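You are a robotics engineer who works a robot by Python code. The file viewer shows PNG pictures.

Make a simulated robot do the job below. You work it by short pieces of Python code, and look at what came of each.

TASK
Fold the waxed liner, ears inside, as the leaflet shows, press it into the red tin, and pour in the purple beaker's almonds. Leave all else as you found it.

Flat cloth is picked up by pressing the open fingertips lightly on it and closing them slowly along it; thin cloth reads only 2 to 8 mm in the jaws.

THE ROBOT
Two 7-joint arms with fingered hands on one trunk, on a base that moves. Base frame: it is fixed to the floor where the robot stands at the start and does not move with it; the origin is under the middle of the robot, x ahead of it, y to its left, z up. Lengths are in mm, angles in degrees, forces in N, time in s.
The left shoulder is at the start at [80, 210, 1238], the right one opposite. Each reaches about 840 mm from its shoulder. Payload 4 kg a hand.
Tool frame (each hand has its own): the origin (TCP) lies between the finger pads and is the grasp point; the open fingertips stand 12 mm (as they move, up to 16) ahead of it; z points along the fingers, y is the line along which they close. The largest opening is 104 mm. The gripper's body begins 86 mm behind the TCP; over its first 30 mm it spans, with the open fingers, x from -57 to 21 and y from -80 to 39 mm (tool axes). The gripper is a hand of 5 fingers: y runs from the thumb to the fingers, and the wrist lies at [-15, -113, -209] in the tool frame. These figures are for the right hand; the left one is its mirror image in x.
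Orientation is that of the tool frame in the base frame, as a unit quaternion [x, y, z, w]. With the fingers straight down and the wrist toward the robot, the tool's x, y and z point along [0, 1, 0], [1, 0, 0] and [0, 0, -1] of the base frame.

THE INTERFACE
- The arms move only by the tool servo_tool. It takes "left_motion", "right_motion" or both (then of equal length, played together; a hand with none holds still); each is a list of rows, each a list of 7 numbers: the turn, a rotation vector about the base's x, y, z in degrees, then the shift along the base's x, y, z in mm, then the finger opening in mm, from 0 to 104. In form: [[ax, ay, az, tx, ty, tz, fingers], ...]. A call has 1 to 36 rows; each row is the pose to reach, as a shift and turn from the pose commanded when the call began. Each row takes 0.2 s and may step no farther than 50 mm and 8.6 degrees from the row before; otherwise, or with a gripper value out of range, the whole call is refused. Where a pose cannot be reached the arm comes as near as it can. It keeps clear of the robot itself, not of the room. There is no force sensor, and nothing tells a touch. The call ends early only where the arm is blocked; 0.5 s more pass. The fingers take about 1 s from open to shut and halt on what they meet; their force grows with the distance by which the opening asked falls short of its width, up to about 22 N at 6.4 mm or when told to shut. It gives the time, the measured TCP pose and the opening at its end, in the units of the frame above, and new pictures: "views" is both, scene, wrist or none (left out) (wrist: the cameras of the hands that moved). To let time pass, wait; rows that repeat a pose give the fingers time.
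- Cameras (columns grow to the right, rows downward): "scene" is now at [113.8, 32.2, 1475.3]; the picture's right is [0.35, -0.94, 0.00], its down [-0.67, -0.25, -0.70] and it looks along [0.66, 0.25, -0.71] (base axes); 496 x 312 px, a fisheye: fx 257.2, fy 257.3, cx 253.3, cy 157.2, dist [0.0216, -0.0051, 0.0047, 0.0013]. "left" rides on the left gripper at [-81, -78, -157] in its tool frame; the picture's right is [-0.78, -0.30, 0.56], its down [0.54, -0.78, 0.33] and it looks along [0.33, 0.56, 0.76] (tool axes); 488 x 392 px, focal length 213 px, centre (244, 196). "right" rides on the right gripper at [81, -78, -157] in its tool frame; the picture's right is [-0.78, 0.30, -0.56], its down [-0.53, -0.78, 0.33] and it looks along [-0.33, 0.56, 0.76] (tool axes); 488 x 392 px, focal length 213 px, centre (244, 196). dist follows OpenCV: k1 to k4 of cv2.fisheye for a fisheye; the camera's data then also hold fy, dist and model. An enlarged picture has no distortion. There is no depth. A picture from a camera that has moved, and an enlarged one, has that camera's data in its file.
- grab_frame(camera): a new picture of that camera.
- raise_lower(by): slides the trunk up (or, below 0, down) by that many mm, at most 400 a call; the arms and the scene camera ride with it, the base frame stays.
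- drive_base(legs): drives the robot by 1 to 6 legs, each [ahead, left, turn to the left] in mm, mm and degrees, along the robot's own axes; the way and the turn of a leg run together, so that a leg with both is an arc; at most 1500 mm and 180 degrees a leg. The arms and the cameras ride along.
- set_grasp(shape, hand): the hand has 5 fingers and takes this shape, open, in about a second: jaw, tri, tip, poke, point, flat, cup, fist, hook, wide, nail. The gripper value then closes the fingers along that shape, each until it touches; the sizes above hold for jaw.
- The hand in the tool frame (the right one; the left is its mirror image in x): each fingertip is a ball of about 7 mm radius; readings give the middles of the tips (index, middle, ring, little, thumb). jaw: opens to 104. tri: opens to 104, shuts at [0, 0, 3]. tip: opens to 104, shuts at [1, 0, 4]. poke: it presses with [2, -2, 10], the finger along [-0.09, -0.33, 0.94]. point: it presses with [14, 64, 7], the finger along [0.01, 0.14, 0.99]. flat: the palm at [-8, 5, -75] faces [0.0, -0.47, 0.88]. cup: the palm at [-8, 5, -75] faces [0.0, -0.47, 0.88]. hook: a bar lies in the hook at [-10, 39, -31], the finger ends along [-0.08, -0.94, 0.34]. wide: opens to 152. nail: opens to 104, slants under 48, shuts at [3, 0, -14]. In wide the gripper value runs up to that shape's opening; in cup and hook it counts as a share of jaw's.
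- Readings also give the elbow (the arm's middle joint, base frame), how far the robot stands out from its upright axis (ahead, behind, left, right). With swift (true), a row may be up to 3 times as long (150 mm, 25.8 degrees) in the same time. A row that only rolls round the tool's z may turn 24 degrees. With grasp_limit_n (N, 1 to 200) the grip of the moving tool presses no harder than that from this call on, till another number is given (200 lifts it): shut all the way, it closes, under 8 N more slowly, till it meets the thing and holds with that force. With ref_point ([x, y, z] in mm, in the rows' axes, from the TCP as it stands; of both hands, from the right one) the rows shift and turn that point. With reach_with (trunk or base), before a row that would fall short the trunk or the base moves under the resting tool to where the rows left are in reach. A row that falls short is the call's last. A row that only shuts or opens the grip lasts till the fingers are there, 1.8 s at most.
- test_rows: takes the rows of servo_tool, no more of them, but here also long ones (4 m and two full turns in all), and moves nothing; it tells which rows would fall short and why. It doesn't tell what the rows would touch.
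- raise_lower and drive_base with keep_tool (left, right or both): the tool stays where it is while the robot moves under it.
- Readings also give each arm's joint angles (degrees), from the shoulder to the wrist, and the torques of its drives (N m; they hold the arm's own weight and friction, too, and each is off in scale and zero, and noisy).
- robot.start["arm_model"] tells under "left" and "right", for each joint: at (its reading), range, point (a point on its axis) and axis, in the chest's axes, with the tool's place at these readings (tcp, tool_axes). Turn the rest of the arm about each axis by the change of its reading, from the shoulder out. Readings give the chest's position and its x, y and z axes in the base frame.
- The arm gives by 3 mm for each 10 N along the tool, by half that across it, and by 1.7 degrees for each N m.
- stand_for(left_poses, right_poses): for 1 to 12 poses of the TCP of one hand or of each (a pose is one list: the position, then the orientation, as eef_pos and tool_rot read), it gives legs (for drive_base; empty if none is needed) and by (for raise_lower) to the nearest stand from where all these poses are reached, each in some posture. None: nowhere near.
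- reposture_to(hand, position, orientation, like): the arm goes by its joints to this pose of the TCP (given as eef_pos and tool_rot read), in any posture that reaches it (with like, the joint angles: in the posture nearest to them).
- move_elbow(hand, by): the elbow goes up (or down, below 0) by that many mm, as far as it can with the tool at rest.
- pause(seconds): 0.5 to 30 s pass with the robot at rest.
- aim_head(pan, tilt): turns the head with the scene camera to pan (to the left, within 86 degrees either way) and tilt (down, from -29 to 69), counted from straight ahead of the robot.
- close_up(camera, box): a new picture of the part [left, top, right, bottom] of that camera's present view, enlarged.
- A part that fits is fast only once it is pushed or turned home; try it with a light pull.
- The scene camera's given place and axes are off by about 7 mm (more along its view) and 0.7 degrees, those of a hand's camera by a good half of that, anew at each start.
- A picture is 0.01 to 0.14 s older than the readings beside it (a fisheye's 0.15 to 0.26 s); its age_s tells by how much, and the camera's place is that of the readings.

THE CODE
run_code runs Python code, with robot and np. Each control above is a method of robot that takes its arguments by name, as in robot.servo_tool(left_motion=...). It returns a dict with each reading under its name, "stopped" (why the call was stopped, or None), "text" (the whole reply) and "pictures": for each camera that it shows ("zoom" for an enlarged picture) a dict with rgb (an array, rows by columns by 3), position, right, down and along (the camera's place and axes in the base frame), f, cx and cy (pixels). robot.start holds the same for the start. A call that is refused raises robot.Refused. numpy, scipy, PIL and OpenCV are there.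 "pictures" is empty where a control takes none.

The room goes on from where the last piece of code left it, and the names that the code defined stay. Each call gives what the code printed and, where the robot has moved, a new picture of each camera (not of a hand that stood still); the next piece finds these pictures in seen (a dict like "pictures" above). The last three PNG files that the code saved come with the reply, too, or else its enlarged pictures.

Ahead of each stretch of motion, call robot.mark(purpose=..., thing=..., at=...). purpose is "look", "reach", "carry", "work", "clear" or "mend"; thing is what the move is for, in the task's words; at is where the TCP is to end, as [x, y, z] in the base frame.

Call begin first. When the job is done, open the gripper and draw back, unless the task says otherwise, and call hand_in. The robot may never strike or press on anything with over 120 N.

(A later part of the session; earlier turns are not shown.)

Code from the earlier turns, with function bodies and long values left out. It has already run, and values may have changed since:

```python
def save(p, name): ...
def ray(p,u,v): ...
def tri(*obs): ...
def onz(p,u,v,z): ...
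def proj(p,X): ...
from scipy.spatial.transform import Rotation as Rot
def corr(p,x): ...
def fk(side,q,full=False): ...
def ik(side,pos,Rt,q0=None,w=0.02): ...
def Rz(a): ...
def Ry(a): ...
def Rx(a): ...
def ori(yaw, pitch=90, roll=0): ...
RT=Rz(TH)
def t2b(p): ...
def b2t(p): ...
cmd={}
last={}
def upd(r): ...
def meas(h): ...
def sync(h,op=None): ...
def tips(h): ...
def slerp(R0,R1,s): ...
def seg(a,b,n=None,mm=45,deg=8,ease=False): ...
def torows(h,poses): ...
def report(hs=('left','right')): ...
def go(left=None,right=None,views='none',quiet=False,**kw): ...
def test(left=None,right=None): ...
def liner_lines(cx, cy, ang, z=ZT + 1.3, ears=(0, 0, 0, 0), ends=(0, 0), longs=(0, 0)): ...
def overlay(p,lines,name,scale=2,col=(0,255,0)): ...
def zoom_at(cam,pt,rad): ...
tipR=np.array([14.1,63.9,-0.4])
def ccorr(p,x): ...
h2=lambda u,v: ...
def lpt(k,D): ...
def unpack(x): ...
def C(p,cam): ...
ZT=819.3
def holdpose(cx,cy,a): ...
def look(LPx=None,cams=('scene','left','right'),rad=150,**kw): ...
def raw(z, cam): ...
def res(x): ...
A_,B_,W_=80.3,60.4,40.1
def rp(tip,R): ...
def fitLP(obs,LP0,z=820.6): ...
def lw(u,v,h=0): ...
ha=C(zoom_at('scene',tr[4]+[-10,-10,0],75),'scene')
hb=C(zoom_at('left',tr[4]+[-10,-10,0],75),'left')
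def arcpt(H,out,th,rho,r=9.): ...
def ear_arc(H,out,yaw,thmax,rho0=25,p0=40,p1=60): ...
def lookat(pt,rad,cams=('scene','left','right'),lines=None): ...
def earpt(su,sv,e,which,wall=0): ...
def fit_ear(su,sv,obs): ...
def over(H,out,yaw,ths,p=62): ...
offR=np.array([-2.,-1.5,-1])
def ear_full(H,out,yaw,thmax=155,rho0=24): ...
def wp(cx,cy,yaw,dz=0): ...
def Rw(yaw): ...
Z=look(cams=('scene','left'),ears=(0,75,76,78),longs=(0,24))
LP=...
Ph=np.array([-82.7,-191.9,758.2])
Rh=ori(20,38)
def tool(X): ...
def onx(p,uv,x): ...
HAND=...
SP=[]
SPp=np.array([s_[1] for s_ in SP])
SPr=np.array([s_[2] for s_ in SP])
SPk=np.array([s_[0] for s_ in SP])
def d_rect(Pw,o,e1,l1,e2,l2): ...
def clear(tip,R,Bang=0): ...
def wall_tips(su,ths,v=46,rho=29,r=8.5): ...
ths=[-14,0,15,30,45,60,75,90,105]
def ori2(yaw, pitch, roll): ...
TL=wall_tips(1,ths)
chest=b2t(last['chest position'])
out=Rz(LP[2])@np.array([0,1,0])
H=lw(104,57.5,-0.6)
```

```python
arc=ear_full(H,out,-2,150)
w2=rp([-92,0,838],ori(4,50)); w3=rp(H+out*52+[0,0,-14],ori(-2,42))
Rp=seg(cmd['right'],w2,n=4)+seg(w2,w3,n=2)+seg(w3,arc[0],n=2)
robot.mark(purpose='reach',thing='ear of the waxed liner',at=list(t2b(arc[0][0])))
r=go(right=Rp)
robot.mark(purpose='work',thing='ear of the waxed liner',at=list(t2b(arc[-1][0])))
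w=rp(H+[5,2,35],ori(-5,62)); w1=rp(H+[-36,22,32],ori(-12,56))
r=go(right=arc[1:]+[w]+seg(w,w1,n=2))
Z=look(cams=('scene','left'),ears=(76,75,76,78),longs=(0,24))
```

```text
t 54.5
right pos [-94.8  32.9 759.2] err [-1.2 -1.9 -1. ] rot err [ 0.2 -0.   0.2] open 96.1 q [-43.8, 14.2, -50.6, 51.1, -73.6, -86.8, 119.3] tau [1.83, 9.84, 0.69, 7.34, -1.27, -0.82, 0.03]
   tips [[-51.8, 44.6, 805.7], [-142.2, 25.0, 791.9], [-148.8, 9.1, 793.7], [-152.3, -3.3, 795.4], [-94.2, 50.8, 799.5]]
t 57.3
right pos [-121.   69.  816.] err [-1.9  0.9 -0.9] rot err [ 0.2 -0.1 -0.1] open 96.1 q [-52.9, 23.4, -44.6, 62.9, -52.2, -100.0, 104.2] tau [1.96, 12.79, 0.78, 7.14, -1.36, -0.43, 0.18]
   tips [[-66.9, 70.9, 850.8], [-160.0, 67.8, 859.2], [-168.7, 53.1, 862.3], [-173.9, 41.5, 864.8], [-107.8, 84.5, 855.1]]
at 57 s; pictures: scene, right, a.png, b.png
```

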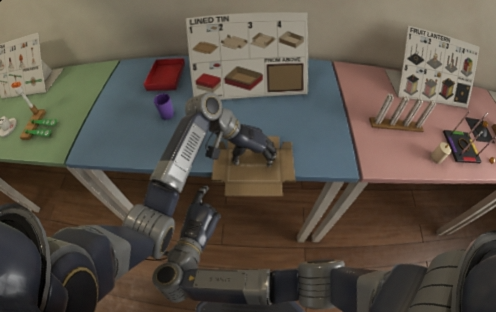

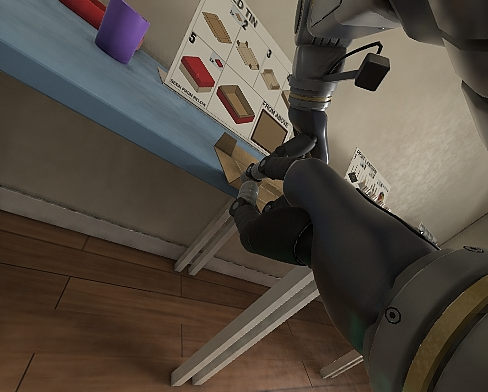

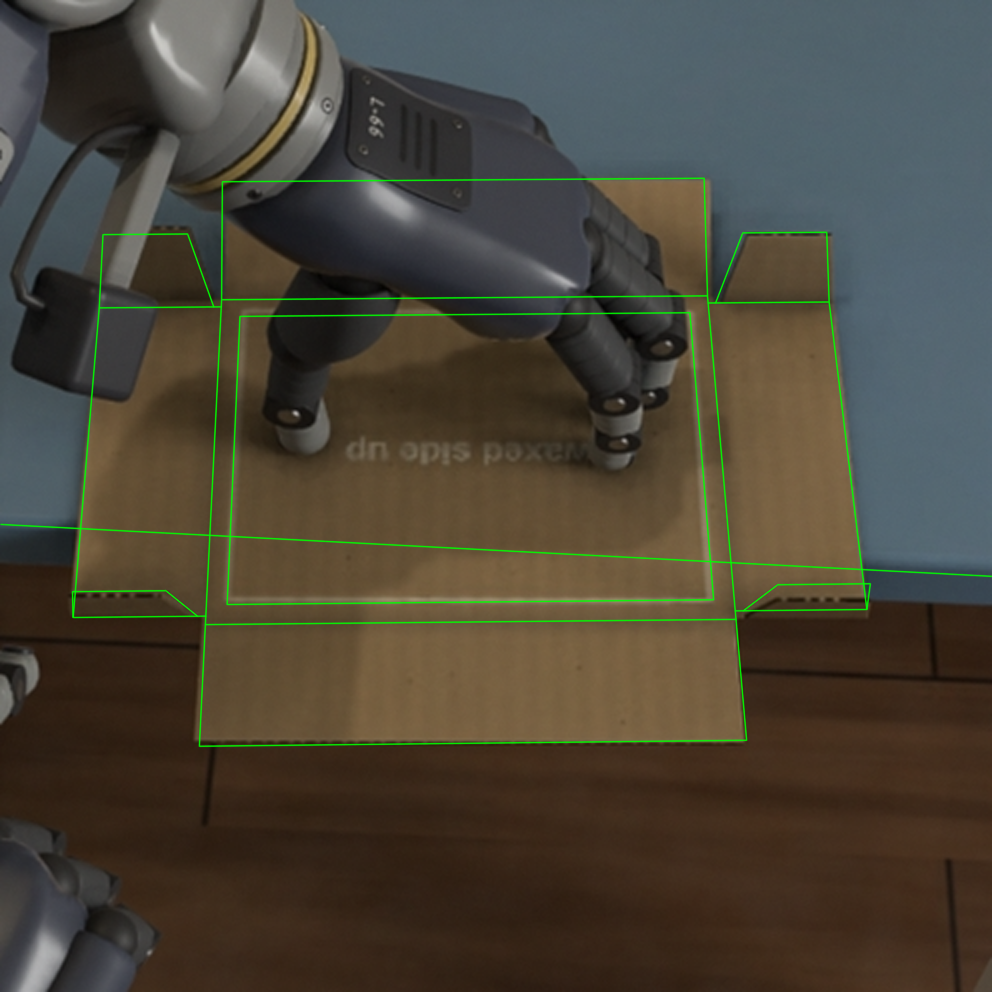

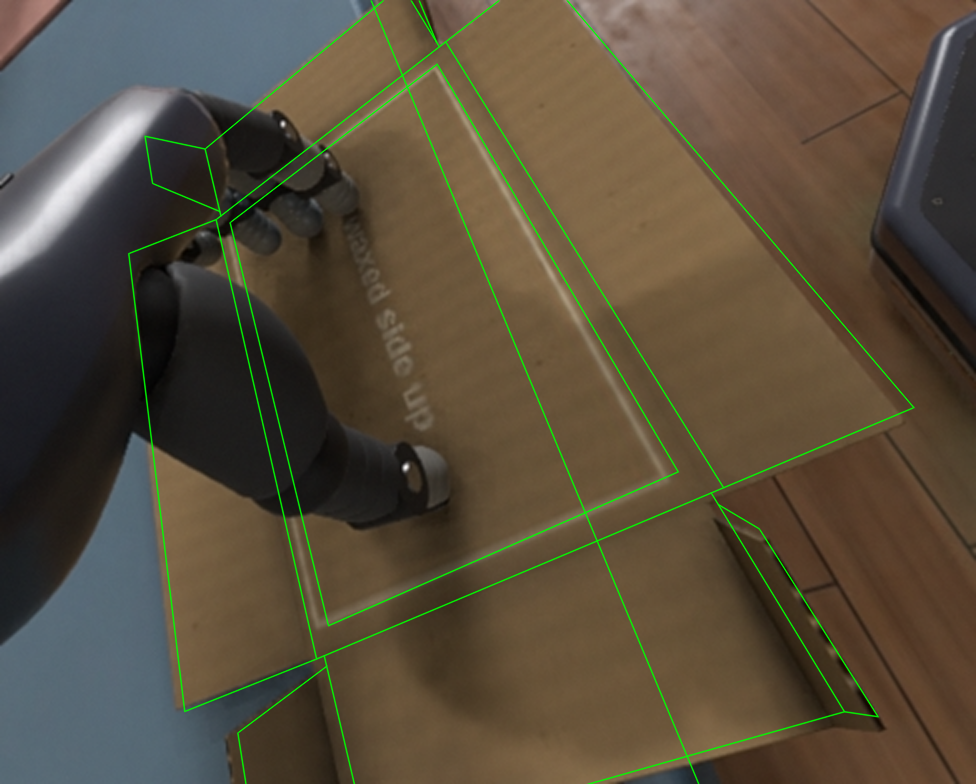

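```python
LP=fitLP([(Z['scene'],dict(pr_farL=(710,599),pr_farR=(231,600),pr_nearR=(243,312),pr_nearL=(692,314),far_R=(195,741),far_L=(745,742))),(Z['left'],dict(pr_farL=(434,66),pr_farR=(667,477),pr_nearR=(318,629)))],LP)
offR=np.array([-1.8,-1,-1])
ths=[-22,-5,12,30,48,65,80,93,104]
TL=wall_tips(1,ths); Rs=[ori(-20,np.interp(t,[0,60],[46,52])) for t in ths]
print([round(clear(t,R)[0]) for t,R in zip(TL,Rs)],[round(clear(t,R)[2]) for t,R in zip(TL,Rs)])
arc=[rp(t,R) for t,R in zip(TL,Rs)]
w=rp(TL[0]+[-32,18,0],Rs[0])
Rp=seg(cmd['right'],w,n=3)+seg(w,arc[0],n=2)
robot.mark(purpose='reach',thing='end wall of the waxed liner',at=list(t2b(arc[0][0])))
r=go(right=Rp)
robot.mark(purpose='work',thing='end wall of the waxed liner',at=list(t2b(arc[-1][0])))
r=go(right=arc[1:]); report(['left'])
Z=look(cams=('scene','left','right'),ears=(76,75,72,78),longs=(0,24),ends=(104,0))
```

```text
LP [ 35.5 -52.3  93.4] rms 1.32
[17, 16, 12, 10, 12, 16, 18, 18, 17] [9, 9, 9, 9, 14, 19, 23, 25, 25]
t 59.5
right pos [-63.1  52.7 757.5] err [-0.5  0.6 -0.1] rot err [0.  0.1 0.1] open 96.1 q [-62.6, 34.5, -41.7, 25.9, -48.2, -95.4, 125.6] tau [2.22, 16.17, -0.07, 5.78, -1.3, -1.15, 0.08]
   tips [[-16.6, 50.4, 800.0], [-108.2, 59.3, 793.6], [-119.3, 46.1, 795.8], [-126.3, 35.4, 797.8], [-54.2, 68.8, 797.6]]
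t 60.8
right pos [-63.3  53.  799. ] err [ -1.9  21.6 -12.5] rot err [-0.4 -0.7  0.5] open 0.0 q [-52.9, 30.0, -42.7, 46.9, -50.9, -98.3, 111.8] tau [1.4, 15.85, 0.74, 6.02, -1.35, -0.95, 0.13]
   tips [[-11.8, 49.8, 838.8], [-105.2, 58.2, 839.0], [-116.0, 44.9, 841.8], [-122.8, 34.1, 844.0], [-51.1, 68.0, 838.7]]
left pos [ 36.5 -50.5 832.5] err [ 0.5 -1.1  5.2] rot err [-0.6 -0.1 -0.1] open 79.1 q [0.0, 33.7, -16.7, 66.0, 44.8, -85.5, -70.5] tau [0.29, 6.86, -0.21, 3.97, 0.04, -0.08, -0.05]
   tips [[33.6, -97.8, 828.5], [49.6, -96.8, 829.4], [66.6, -97.1, 833.2], [81.2, -94.9, 847.7], [33.9, -2.3, 829.0]]
at 61 s; pictures: scene, right, a.png, b.png, c.png
```

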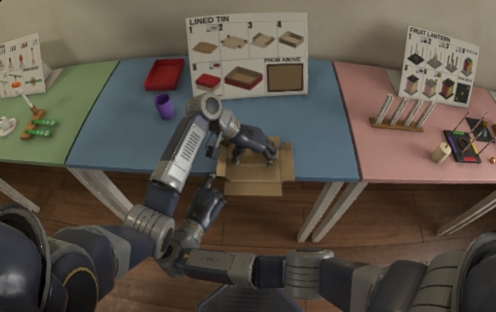

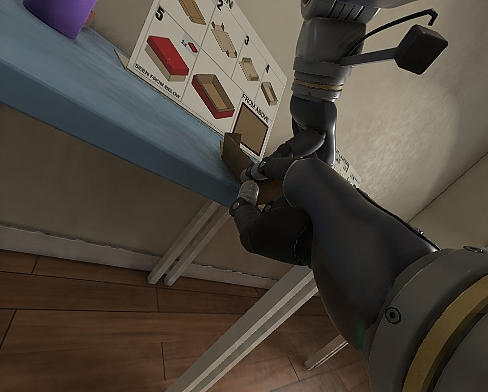

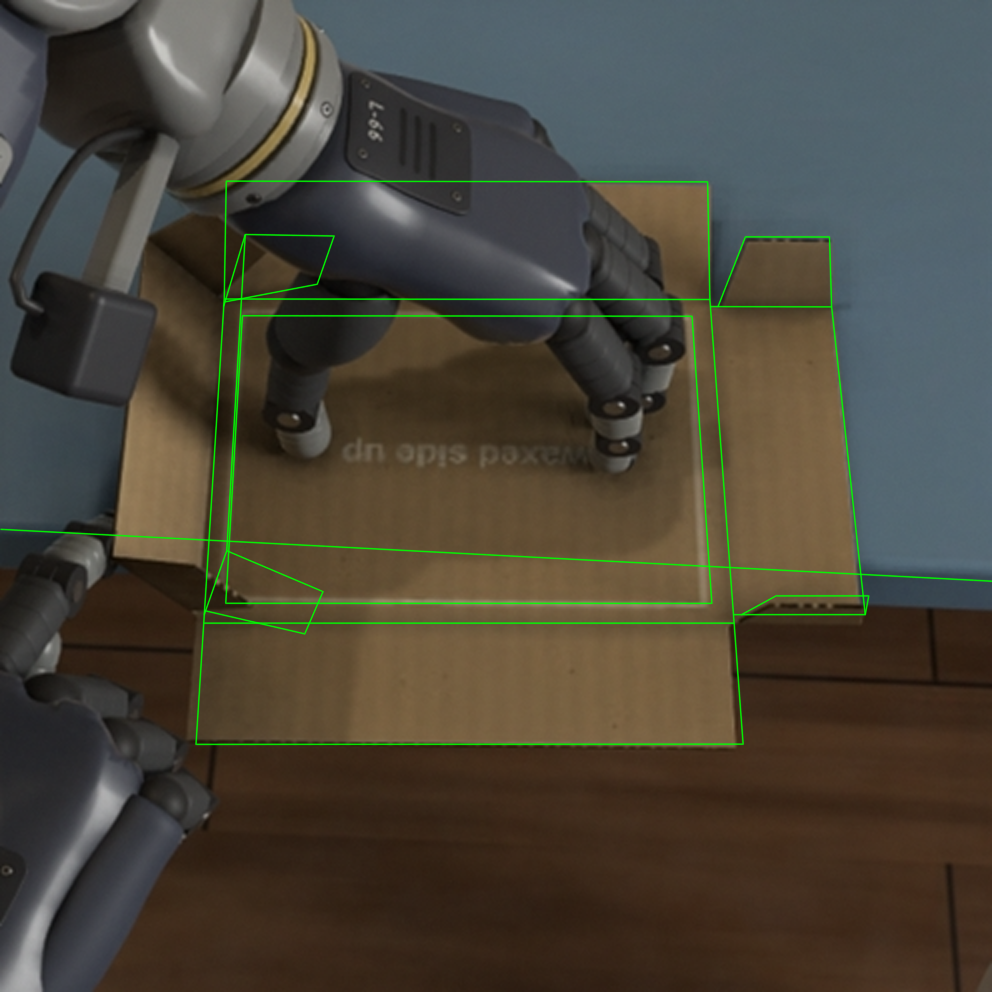

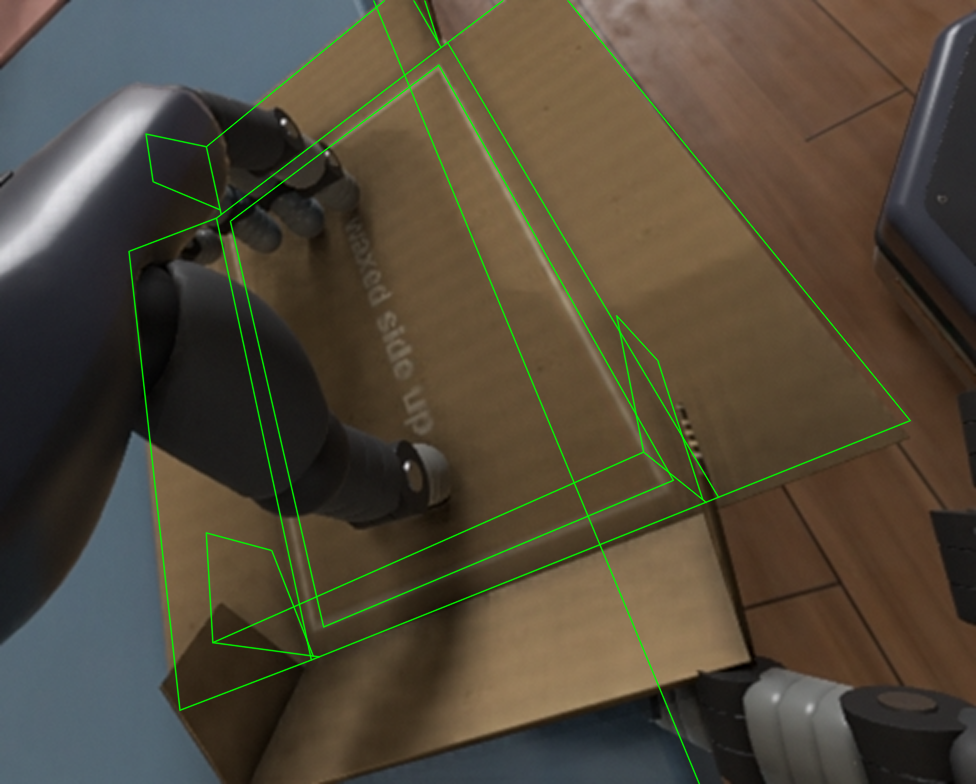

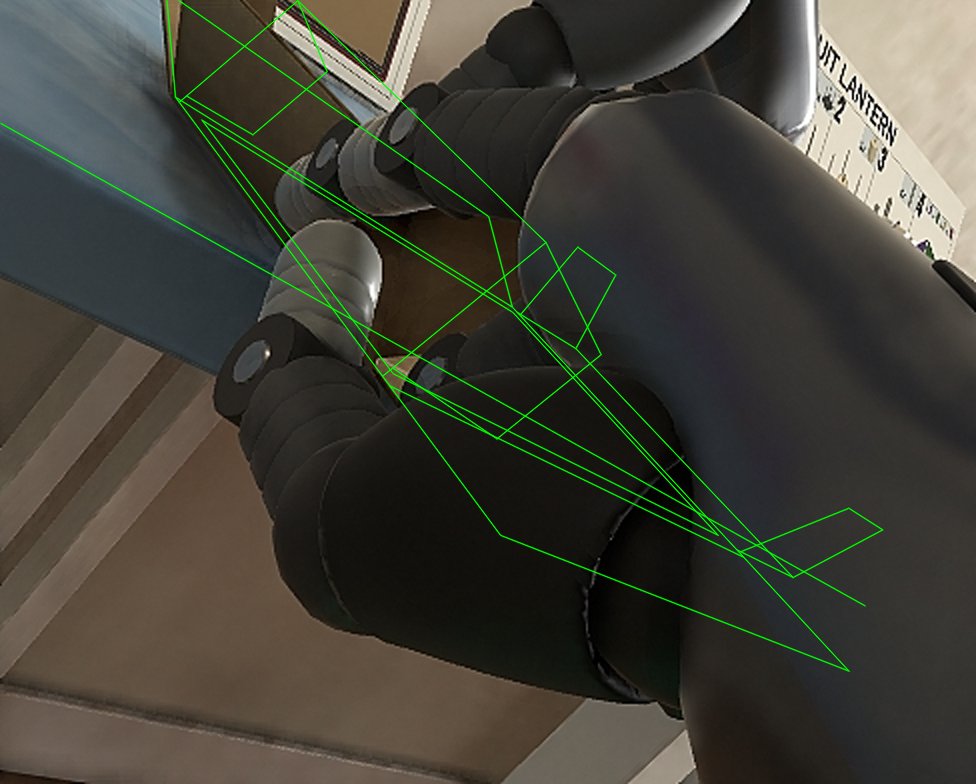

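```python
print(r['text'])
p,R=meas('right'); cmd['right']=[p-offR,R,0.]
print(last['left_elbow'],last['right_elbow'], b2t(last['left_elbow']), b2t(p*0+t2b(p+R@np.array([-15,-113,-209]))))
for yaw,pit in ((-20,46),(-12,50),(-8,52),(-15,42)):
    a=[rp(t,ori(np.interp(i,[-1,2],[-20,yaw]),np.interp(i,[-1,2],[52,pit]))) for i,t in enumerate(TL[5:])]
    print(yaw,pit,[round(clear(p_+R_@tipR+offR,R_)[0]) for p_,R_,_ in a]); test(right=a)
```

```text
time_s: 60.8
left_eef_pos: [617.2, 195.5, 832.5]
left_tool_rot: [0.976, 0.216, 0.002, 0.005]
left_opening: 79.1
left_shape: wide
left_fingertips: [[-5.3, 47.1, 4.5], [10.8, 46.9, 3.6], [27.7, 48.1, -0.1], [42.5, 46.8, -14.6], [-0.1, -48.3, 3.0]]
left_joint angles: [0.0, 33.7, -16.7, 66.0, 44.8, -85.5, -70.5]
left_joint torques: [0.29, 6.86, -0.21, 3.97, 0.04, -0.08, -0.05]
left_elbow: [287.3, 272.8, 978.2]
right_eef_pos: [485.9, 254.0, 799.0]
right_tool_rot: [0.652, 0.682, 0.239, 0.23]
right_opening: 0.0
right_shape: point
right_fingertips: [[14.1, 63.6, 0.0], [-9.2, -7.2, -57.0], [-25.3, -9.9, -62.7], [-37.8, -10.7, -66.2], [18.1, 29.9, -26.9]]
right_joint angles: [-52.9, 30.0, -42.7, 46.9, -50.9, -98.3, 111.8]
right_joint torques: [1.4, 15.85, 0.74, 6.02, -1.35, -0.95, 0.13]
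right_elbow: [355.2, -43.7, 972.2]
right hand out of reach, approached as far as the arm can: row 5 (row 5: the arm would meet the other arm; short by 7.0 mm and 1.0 degrees)
right joints allow a turn about the tool's z of: [0.0, -150.0]
trunk travel left (down, up): [-613.0, 227.0]
robot x, y, heading: [158.0, -10.6, 22.0]
stands out: [569.0, 270.0, 276.0, 300.0]
chest position: [155.4, -9.0, 1238.3]
chest axes: [[0.9265, 0.3762, -0.0018], [-0.3762, 0.9265, -0.0007], [0.0014, 0.0013, 1.0]]
head pan, tilt: [3.0, 56.1]
[287.3, 272.8, 978.2] [355.2, -43.7, 972.2] [-240.3  145.   978.2] [-274.6  112.2  891.3]
-20 46 [15, 15, 12, 10]
every row is in reach
right fingertips at the last pose, as now bent (base frame): [[545.0, 248.0, 849.0], [455.0, 222.0, 840.0], [449.0, 207.0, 842.0], [447.0, 194.0, 845.0], [501.0, 251.0, 845.0]]
-12 50 [15, 14, 13, 14]
every row is in reach
right fingertips at the last pose, as now bent (base frame): [[545.0, 249.0, 849.0], [459.0, 210.0, 847.0], [455.0, 194.0, 849.0], [455.0, 181.0, 852.0], [501.0, 245.0, 848.0]]
-8 52 [15, 15, 15, 14]
every row is in reach
right fingertips at the last pose, as now bent (base frame): [[545.0, 249.0, 849.0], [462.0, 204.0, 850.0], [460.0, 188.0, 853.0], [460.0, 175.0, 856.0], [502.0, 242.0, 849.0]]
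-15 42 [13, 10, 5, 6]
every row is in reach
right fingertips at the last pose, as now bent (base frame): [[545.0, 249.0, 849.0], [458.0, 214.0, 834.0], [454.0, 199.0, 836.0], [452.0, 186.0, 838.0], [502.0, 248.0, 842.0]]
at 61 s; pictures: scene
```

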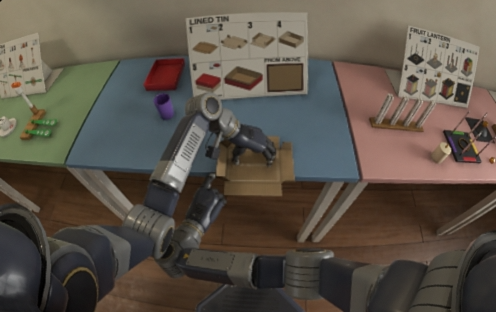

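```python
_go=go
def go(left=None,right=None,**kw):
    r=_go(left=left,right=right,**kw)
    for ln in r['text'].split('\n'):
        if 'out of reach' in ln or 'block' in ln: print('!!!',ln)
    return r
TL2=wall_tips(1,[66,80,93,104])
a=[rp(t,ori(y,p_)) for t,y,p_ in zip(TL2,(-18,-16,-14,-13),(50,49,48,48))]
test(right=a)
robot.mark(purpose='work',thing='end wall of the waxed liner',at=list(t2b(a[-1][0])))
r=go(right=a); print(TL2[-1]); report(['left'])
Z=look(cams=('scene','left'),ears=(76,75,72,78),longs=(0,24),ends=(104,0))
```

```text
every row is in reach
right fingertips at the last pose, as now bent (base frame): [[545.0, 248.0, 849.0], [459.0, 211.0, 843.0], [455.0, 195.0, 846.0], [454.0, 183.0, 849.0], [501.0, 246.0, 846.0]]
t 62.3
right pos [-59.6  22.9 806.7] err [-1.  -1.6 -1.4] rot err [-0.  -0.2 -0.5] open 96.2 q [-40.7, 19.3, -48.0, 60.0, -63.0, -92.8, 107.3] tau [1.58, 12.96, 1.26, 6.66, -1.21, -0.91, 0.23]
   tips [[-11.5, 23.5, 848.2], [-104.2, 24.1, 844.1], [-113.7, 9.8, 846.5], [-119.4, -1.7, 848.5], [-51.5, 39.5, 846.7]]
[-11.3  26.5 850.2]
left pos [ 35.1 -49.2 832.9] err [-0.9  0.2  5.6] rot err [ 0.2 -0.3 -0.1] open 70.7 q [-0.2, 33.9, -17.0, 66.2, 44.1, -85.8, -69.9] tau [-0.76, 6.11, -0.5, 3.56, 0.53, 0.37, -0.1]
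   tips [[32.1, -87.8, 827.7], [47.4, -90.9, 828.6], [65.2, -95.8, 833.0], [79.9, -93.8, 847.6], [33.8, -13.3, 828.5]]
at 62 s; pictures: scene, right, left, a.png, b.png
```

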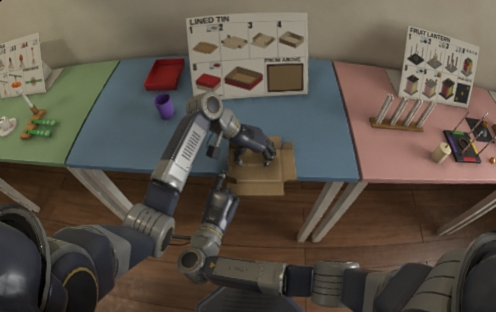

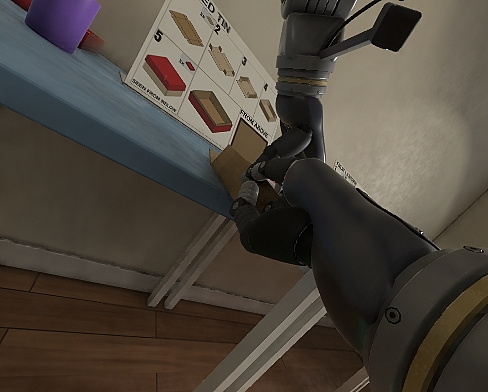

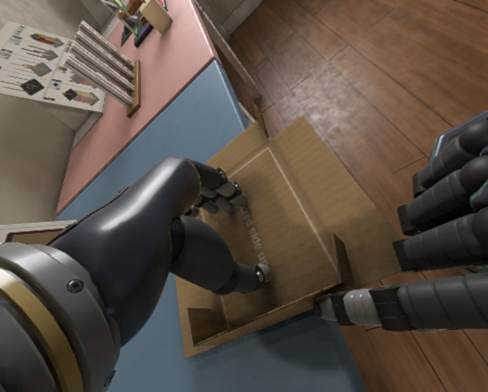

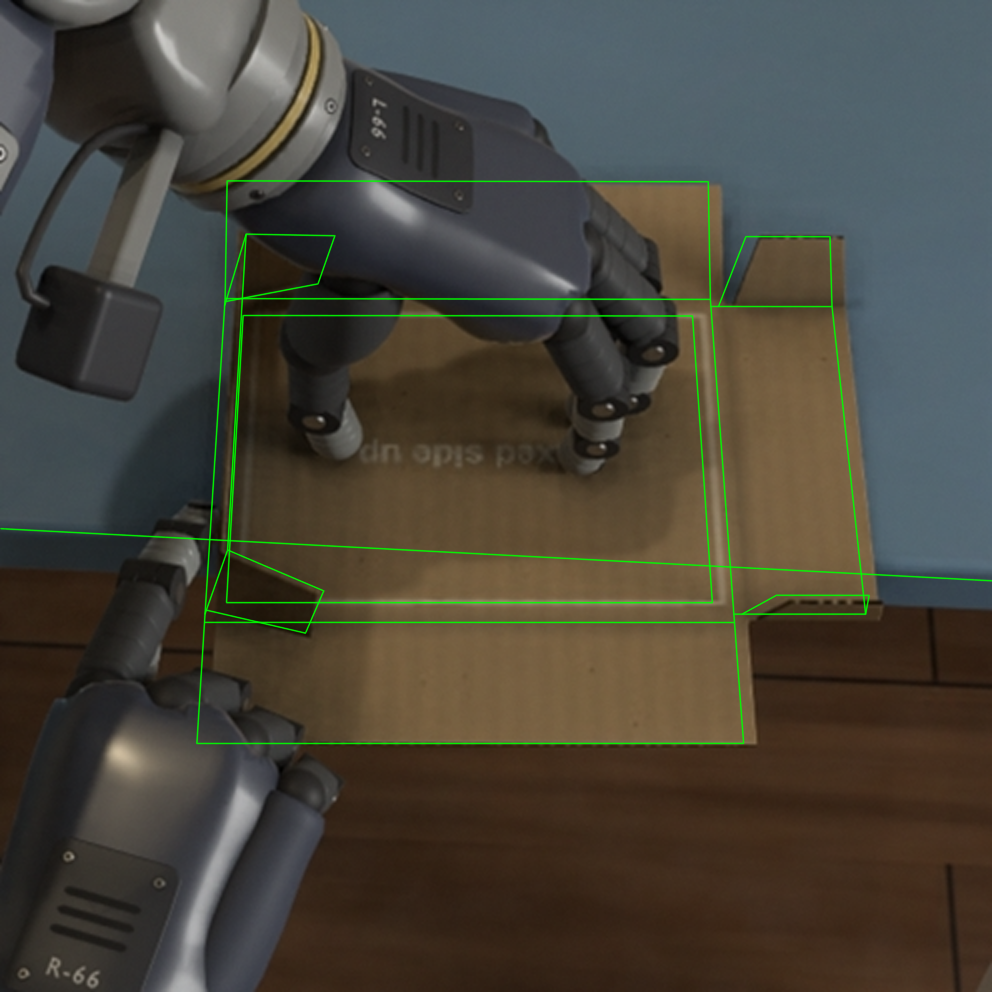

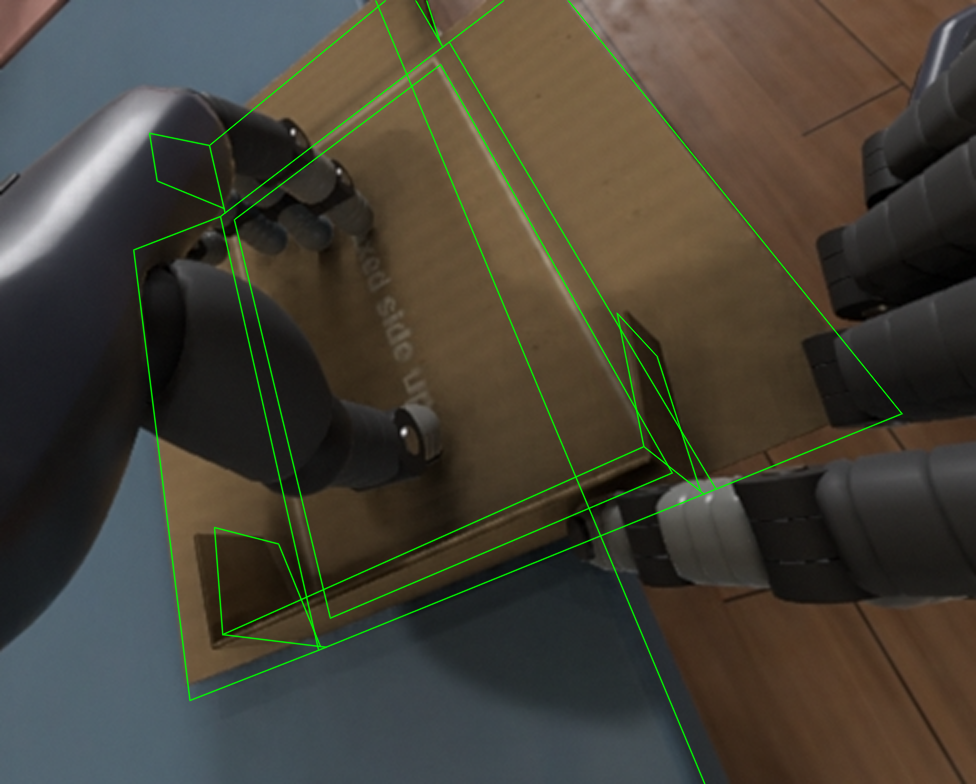

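```python
LP=fitLP([(Z['scene'],dict(pr_farL=(723,603),pr_nearL=(705,315),far_L=(756,744))),(Z['left'],dict(pr_farL=(432,59)))],LP)
offR=tips('right')[0]-(cmd['right'][0]+cmd['right'][1]@tipR)
t=wall_tips(1,[105],r=8)[0]; print(t,tips('right')[0])
r=go(right=[rp(t,ori(-13,48))]*2)
za=C(zoom_at('left',lw(70,0,15),90),'left'); overlay(za,liner_lines(*LP,z=820.6,ears=(76,75,72,78),longs=(0,24),ends=(104,0)),'c.png')
report(['left'])
offR=np.array([-1.5,-1,-1])
w=rp(t+[-6,22,4],ori(-12,48)); w1=rp([-62,45,858],ori(-6,48)); w2=rp([-88,-20,850],ori(8,48))
robot.mark(purpose='reach',thing='end wall of the waxed liner',at=list(t2b([-60,-200,760])))
r=go(right=[w]+seg(w,w1,n=2)+seg(w1,w2,n=2))
Z=look(cams=('scene','left'),ears=(76,75,72,78),longs=(0,24),ends=(54,0))
```

```text
LP [ 36.6 -56.7  93.1] rms 0.9
[ -9.7  21.5 850.1] [-11.5  23.5 848.2]
t 63.2
right pos [-58.6  20.2 808.1] err [-1.8 -2.2 -1.9] rot err [ 0.2 -0.2 -0.4] open 96.2 q [-40.0, 19.1, -48.0, 60.7, -63.4, -92.6, 106.8] tau [1.91, 12.14, 1.06, 7.03, -1.33, -0.71, 0.16]
   tips [[-10.9, 22.8, 850.8], [-103.2, 21.2, 845.5], [-112.6, 6.9, 847.8], [-118.3, -4.6, 849.8], [-50.4, 36.6, 848.2]]
left pos [ 35.  -50.4 832.5] err [-1.  -1.1  5.2] rot err [-0.  -0.2 -0.2] open 76.0 q [-0.2, 33.8, -17.0, 66.2, 44.3, -85.6, -70.0] tau [1.02, 6.27, 0.26, 4.05, 0.17, 0.08, -0.13]
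   tips [[31.8, -96.7, 828.5], [47.9, -94.7, 828.4], [65.0, -97.1, 832.7], [79.6, -95.1, 847.3], [32.1, -7.0, 829.5]]
t 64.6
right pos [-133.6  -42.3  807.4] err [-2.3 -2.7 -0.5] rot err [ 0.5  0.1 -0.3] open 0.1 q [-29.6, -19.8, -32.1, 88.6, -100.2, -54.3, 104.9] tau [0.95, 2.35, -0.4, 8.63, -1.18, -0.59, 0.22]
   tips [[-89.9, -22.4, 849.6], [-175.4, -57.5, 844.9], [-179.0, -74.3, 847.2], [-180.2, -87.1, 849.1], [-131.8, -24.1, 847.6]]
at 65 s; pictures: scene, right, left, c.png, a.png, b.png
```

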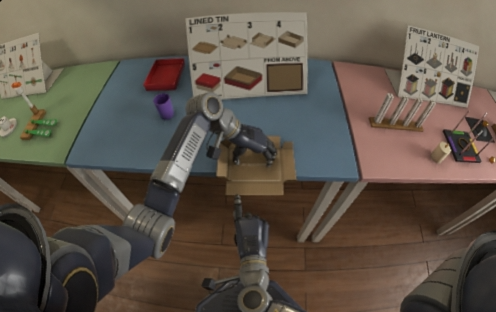

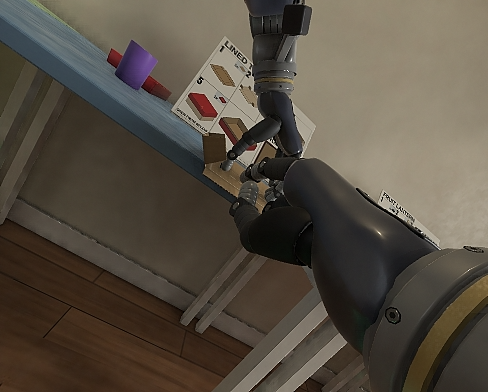

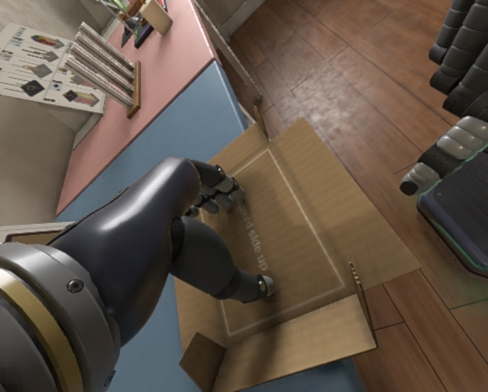

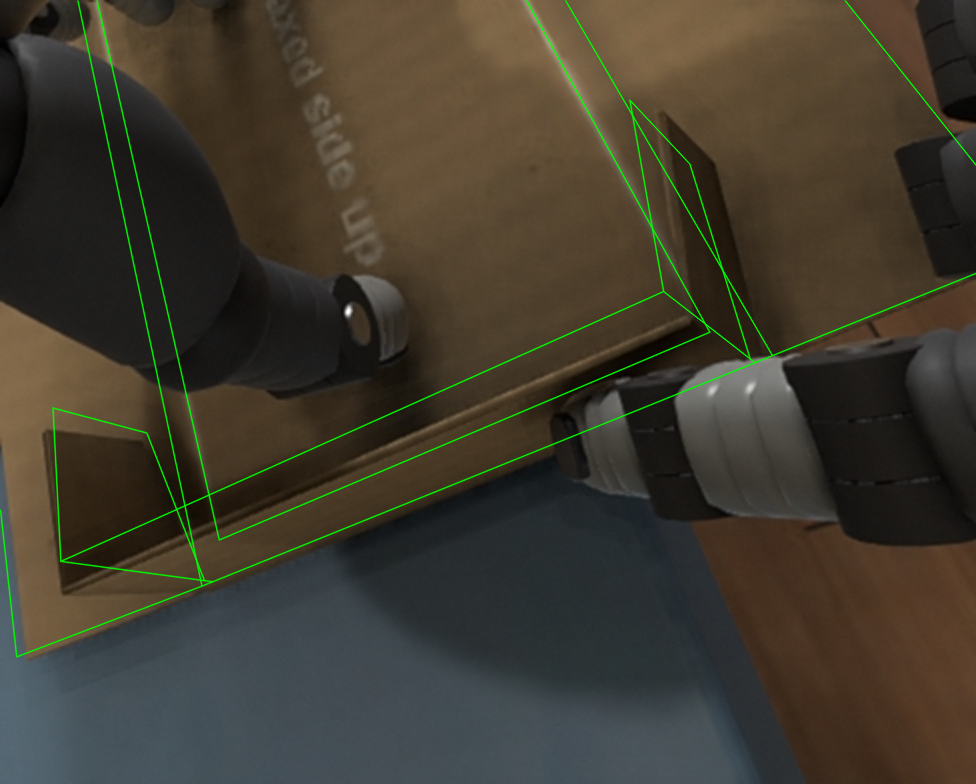

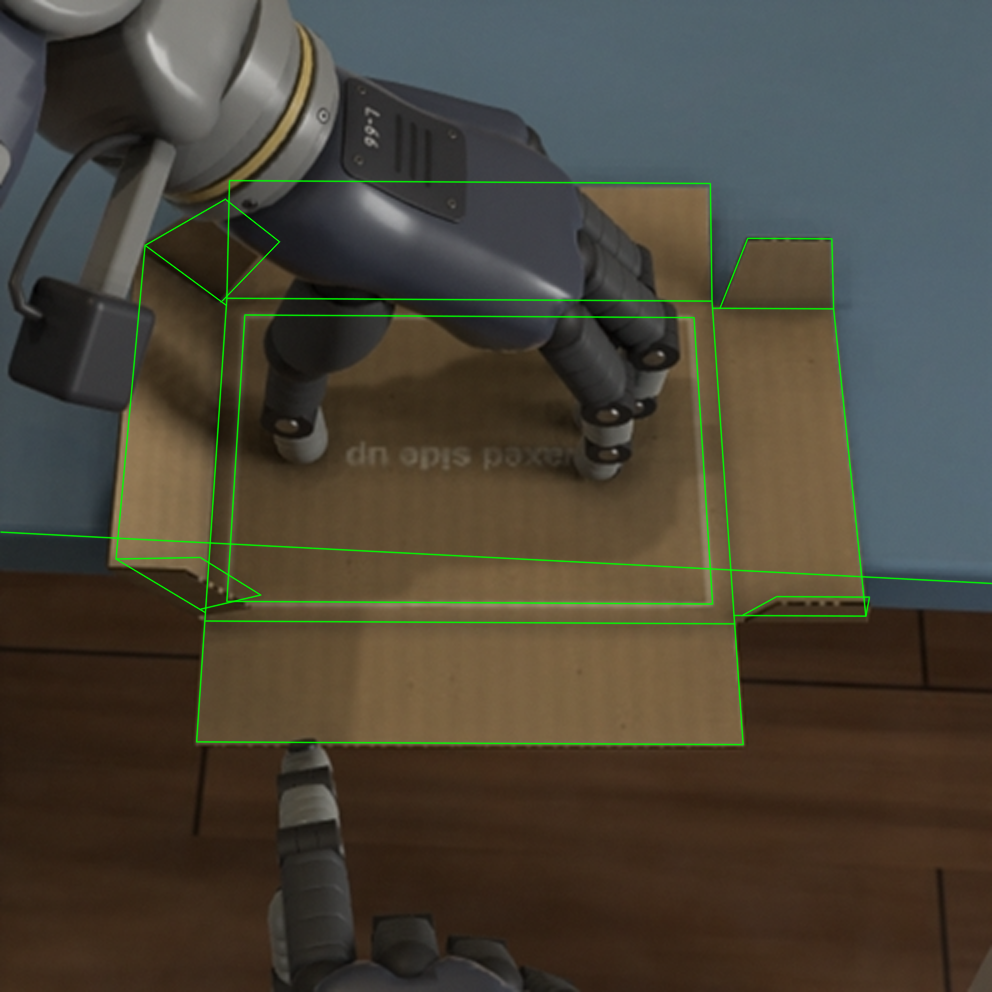

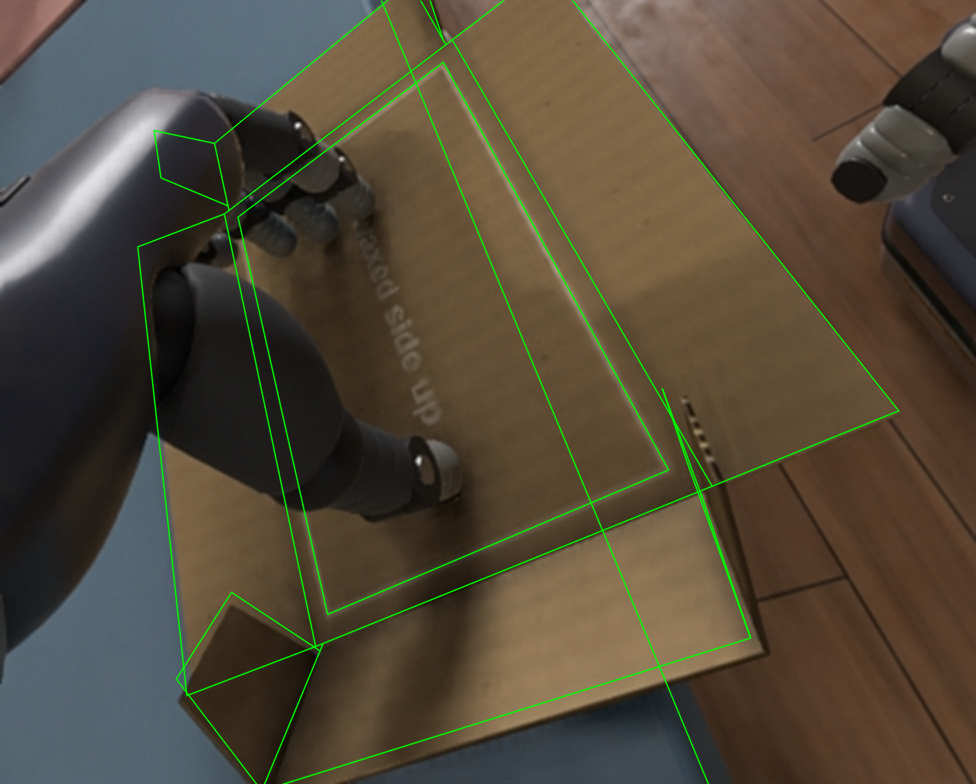

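```python
zs=C(zoom_at('scene',[-5,-190,815],45),'scene'); overlay(zs,[np.array([[x,y,z] for y in (-260,-120)]) for x,z in ((0,ZT),(0,ZT-25))]+liner_lines(*LP,z=820.6,ears=(76,75,72,78),longs=(0,24),ends=(50,0)),'a.png')
zl_=C(zoom_at('left',[-5,-190,815],45),'left'); overlay(zl_,[np.array([[x,y,z] for y in (-300,-120)]) for x,z in ((0,ZT),(0,ZT-25))]+liner_lines(*LP,z=820.6,ears=(76,75,72,78),longs=(0,24),ends=(50,0)),'b.png')
zr_=C(zoom_at('right',[0,120,810],45),'right'); overlay(zr_,[np.array([[x,y,z] for y in (40,200)]) for x,z in ((0,ZT),(0,ZT-25))],'c.png')
print(b2t(zs['position']),b2t(zl_['position']),b2t(zr_['position']))
```

```text
[-371.6  -70.6 1467.2] [-50.8  26.2 993.3] [-306.    17.7  878. ]
at 65 s; pictures: a.png, b.png, c.png
```

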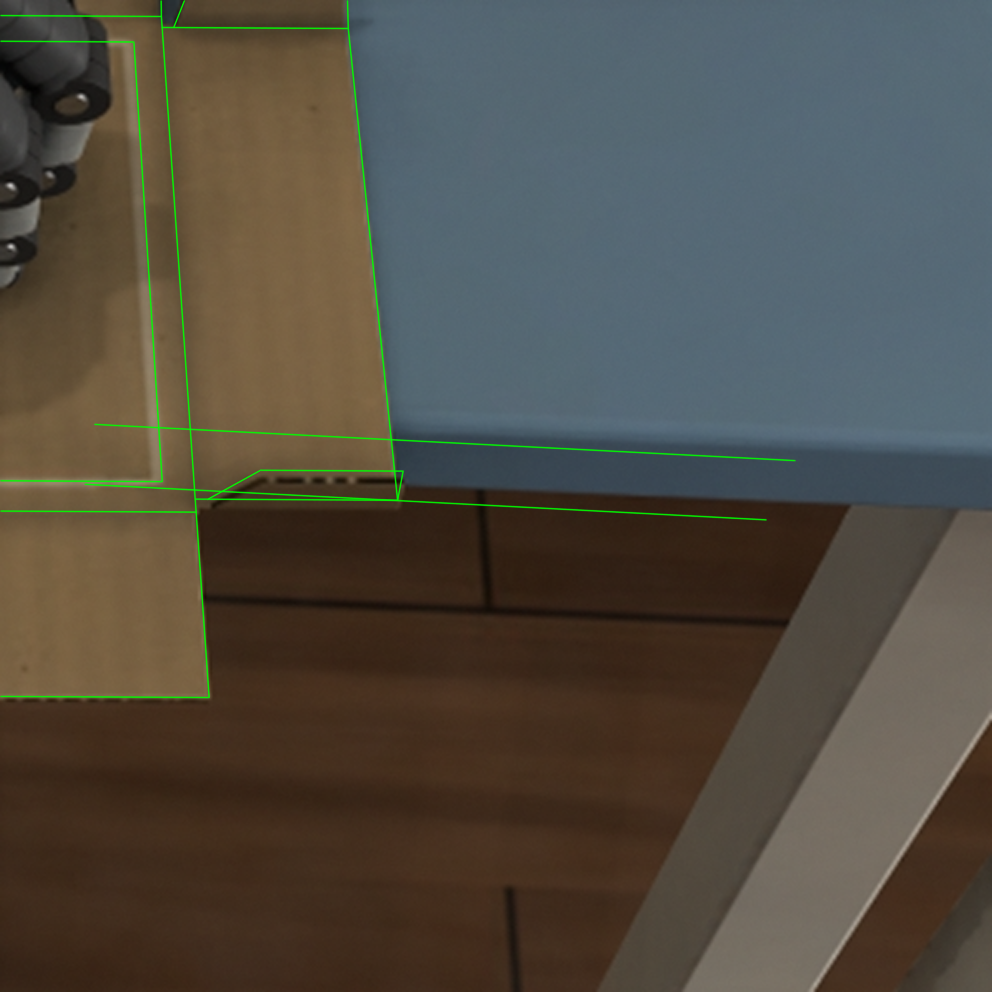

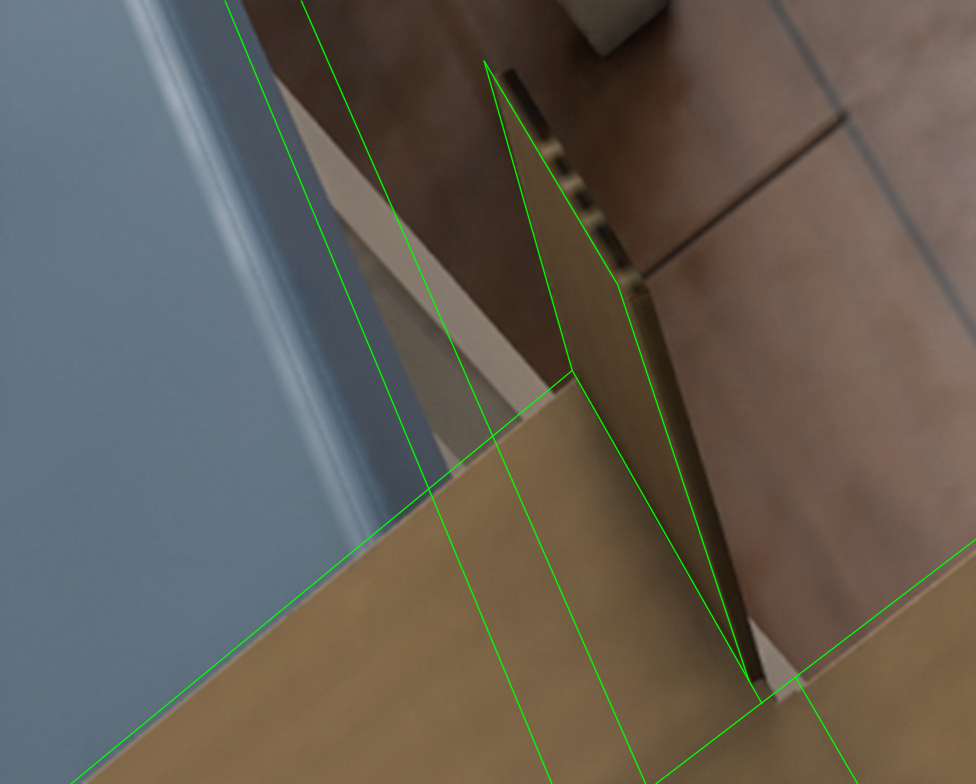

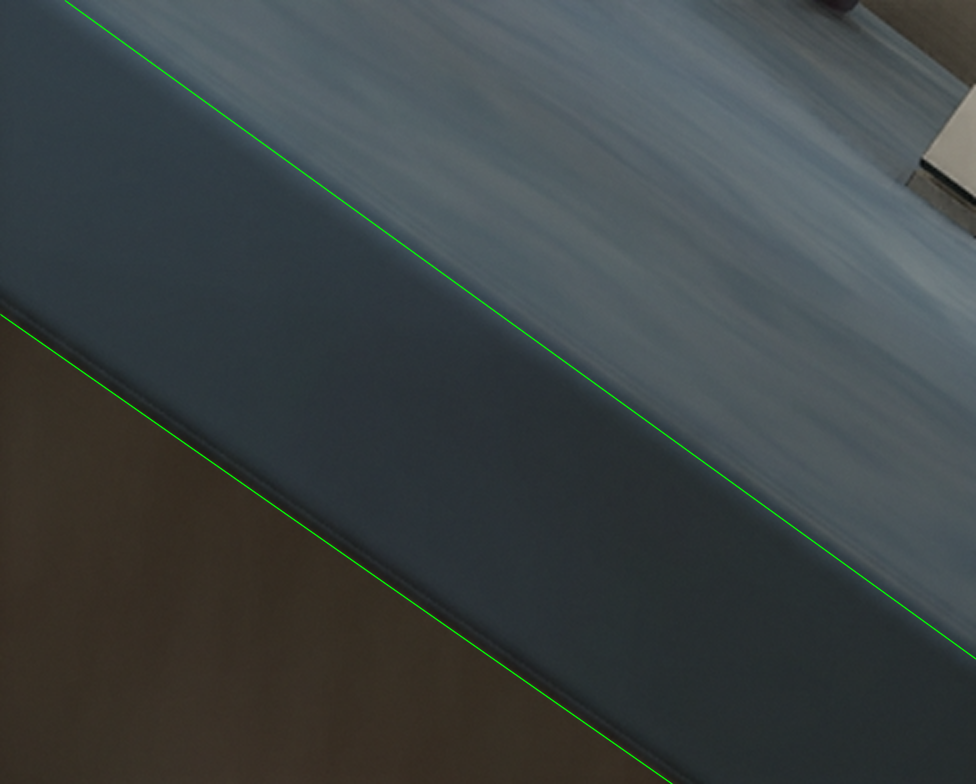

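```python
ths=[-18,-3,12,30,48,65,80,93,106,106]
TR=wall_tips(-1,ths,rho=30,r=8)
for t,x in zip(TR,(-9,-9,-8.5,-5,0,2,3,3,3,3)): t[1]+= (x-t[0])*np.tan(np.radians(LP[2]-90)); t[0]=x
Rs=[ori(np.interp(t,[0,60],[22,28]),np.interp(t,[0,70],[42,50])) for t in ths]
print(np.array(TR),[round(clear(t,R)[0]) for t,R in zip(TR,Rs)],[round(clear(t,R)[2]) for t,R in zip(TR,Rs)])
arc=[rp(t,R) for t,R in zip(TR,Rs)]
w0=rp([-85,-150,822],ori(18,44)); w=rp(TR[0]+[-30,-6,0],Rs[0])
Rp=seg(cmd['right'],w0,n=3)+seg(w0,w,n=2)+seg(w,arc[0],n=2)
test(right=Rp+arc[1:])
robot.mark(purpose='reach',thing='end wall of the waxed liner',at=list(t2b(arc[0][0])))
r=go(right=Rp)
Z=lookat(TR[1],60,cams=('scene','left'),lines=liner_lines(*LP,z=820.6,ears=(76,75,72,78),longs=(0,24),ends=(50,0)))
```

```text
[[  -9.  -165.6  803.1]
 [  -9.  -169.1  810.4]
 [  -8.5 -170.5  818.4]
 [  -5.  -169.3  828.1]
 [   0.  -165.1  836.9]
 [   2.  -158.9  843.8]
 [   3.  -152.   848.2]
 [   3.  -145.3  850.4]
 [   3.  -138.3  851. ]
 [   3.  -138.3  851. ]] [24, 25, 25, 26, 28, 30, 28, 24, 18, 18] [2, 2, 1, 3, 10, 17, 21, 24, 24, 24]
every row is in reach
right fingertips at the last pose, as now bent (base frame): [[619.0, 100.0, 848.0], [579.0, 16.0, 847.0], [587.0, 2.0, 850.0], [594.0, -8.0, 853.0], [589.0, 71.0, 848.0]]
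t 67.0
right pos [ -41.8 -197.9  754.4] err [-0.2 -4.3 -2. ] rot err [ 0.4  0.1 -0.2] open 0.1 q [-81.8, -33.7, 30.3, 75.7, -128.1, -40.8, 158.5] tau [1.26, -3.74, 1.88, 7.11, -0.36, -1.48, 0.17]
   tips [[-8.8, -169.7, 801.2], [-82.1, -224.2, 787.1], [-81.8, -241.4, 788.8], [-80.0, -254.2, 790.4], [-48.5, -181.3, 794.7]]
at 67 s; pictures: scene, right, a.png, b.png
```

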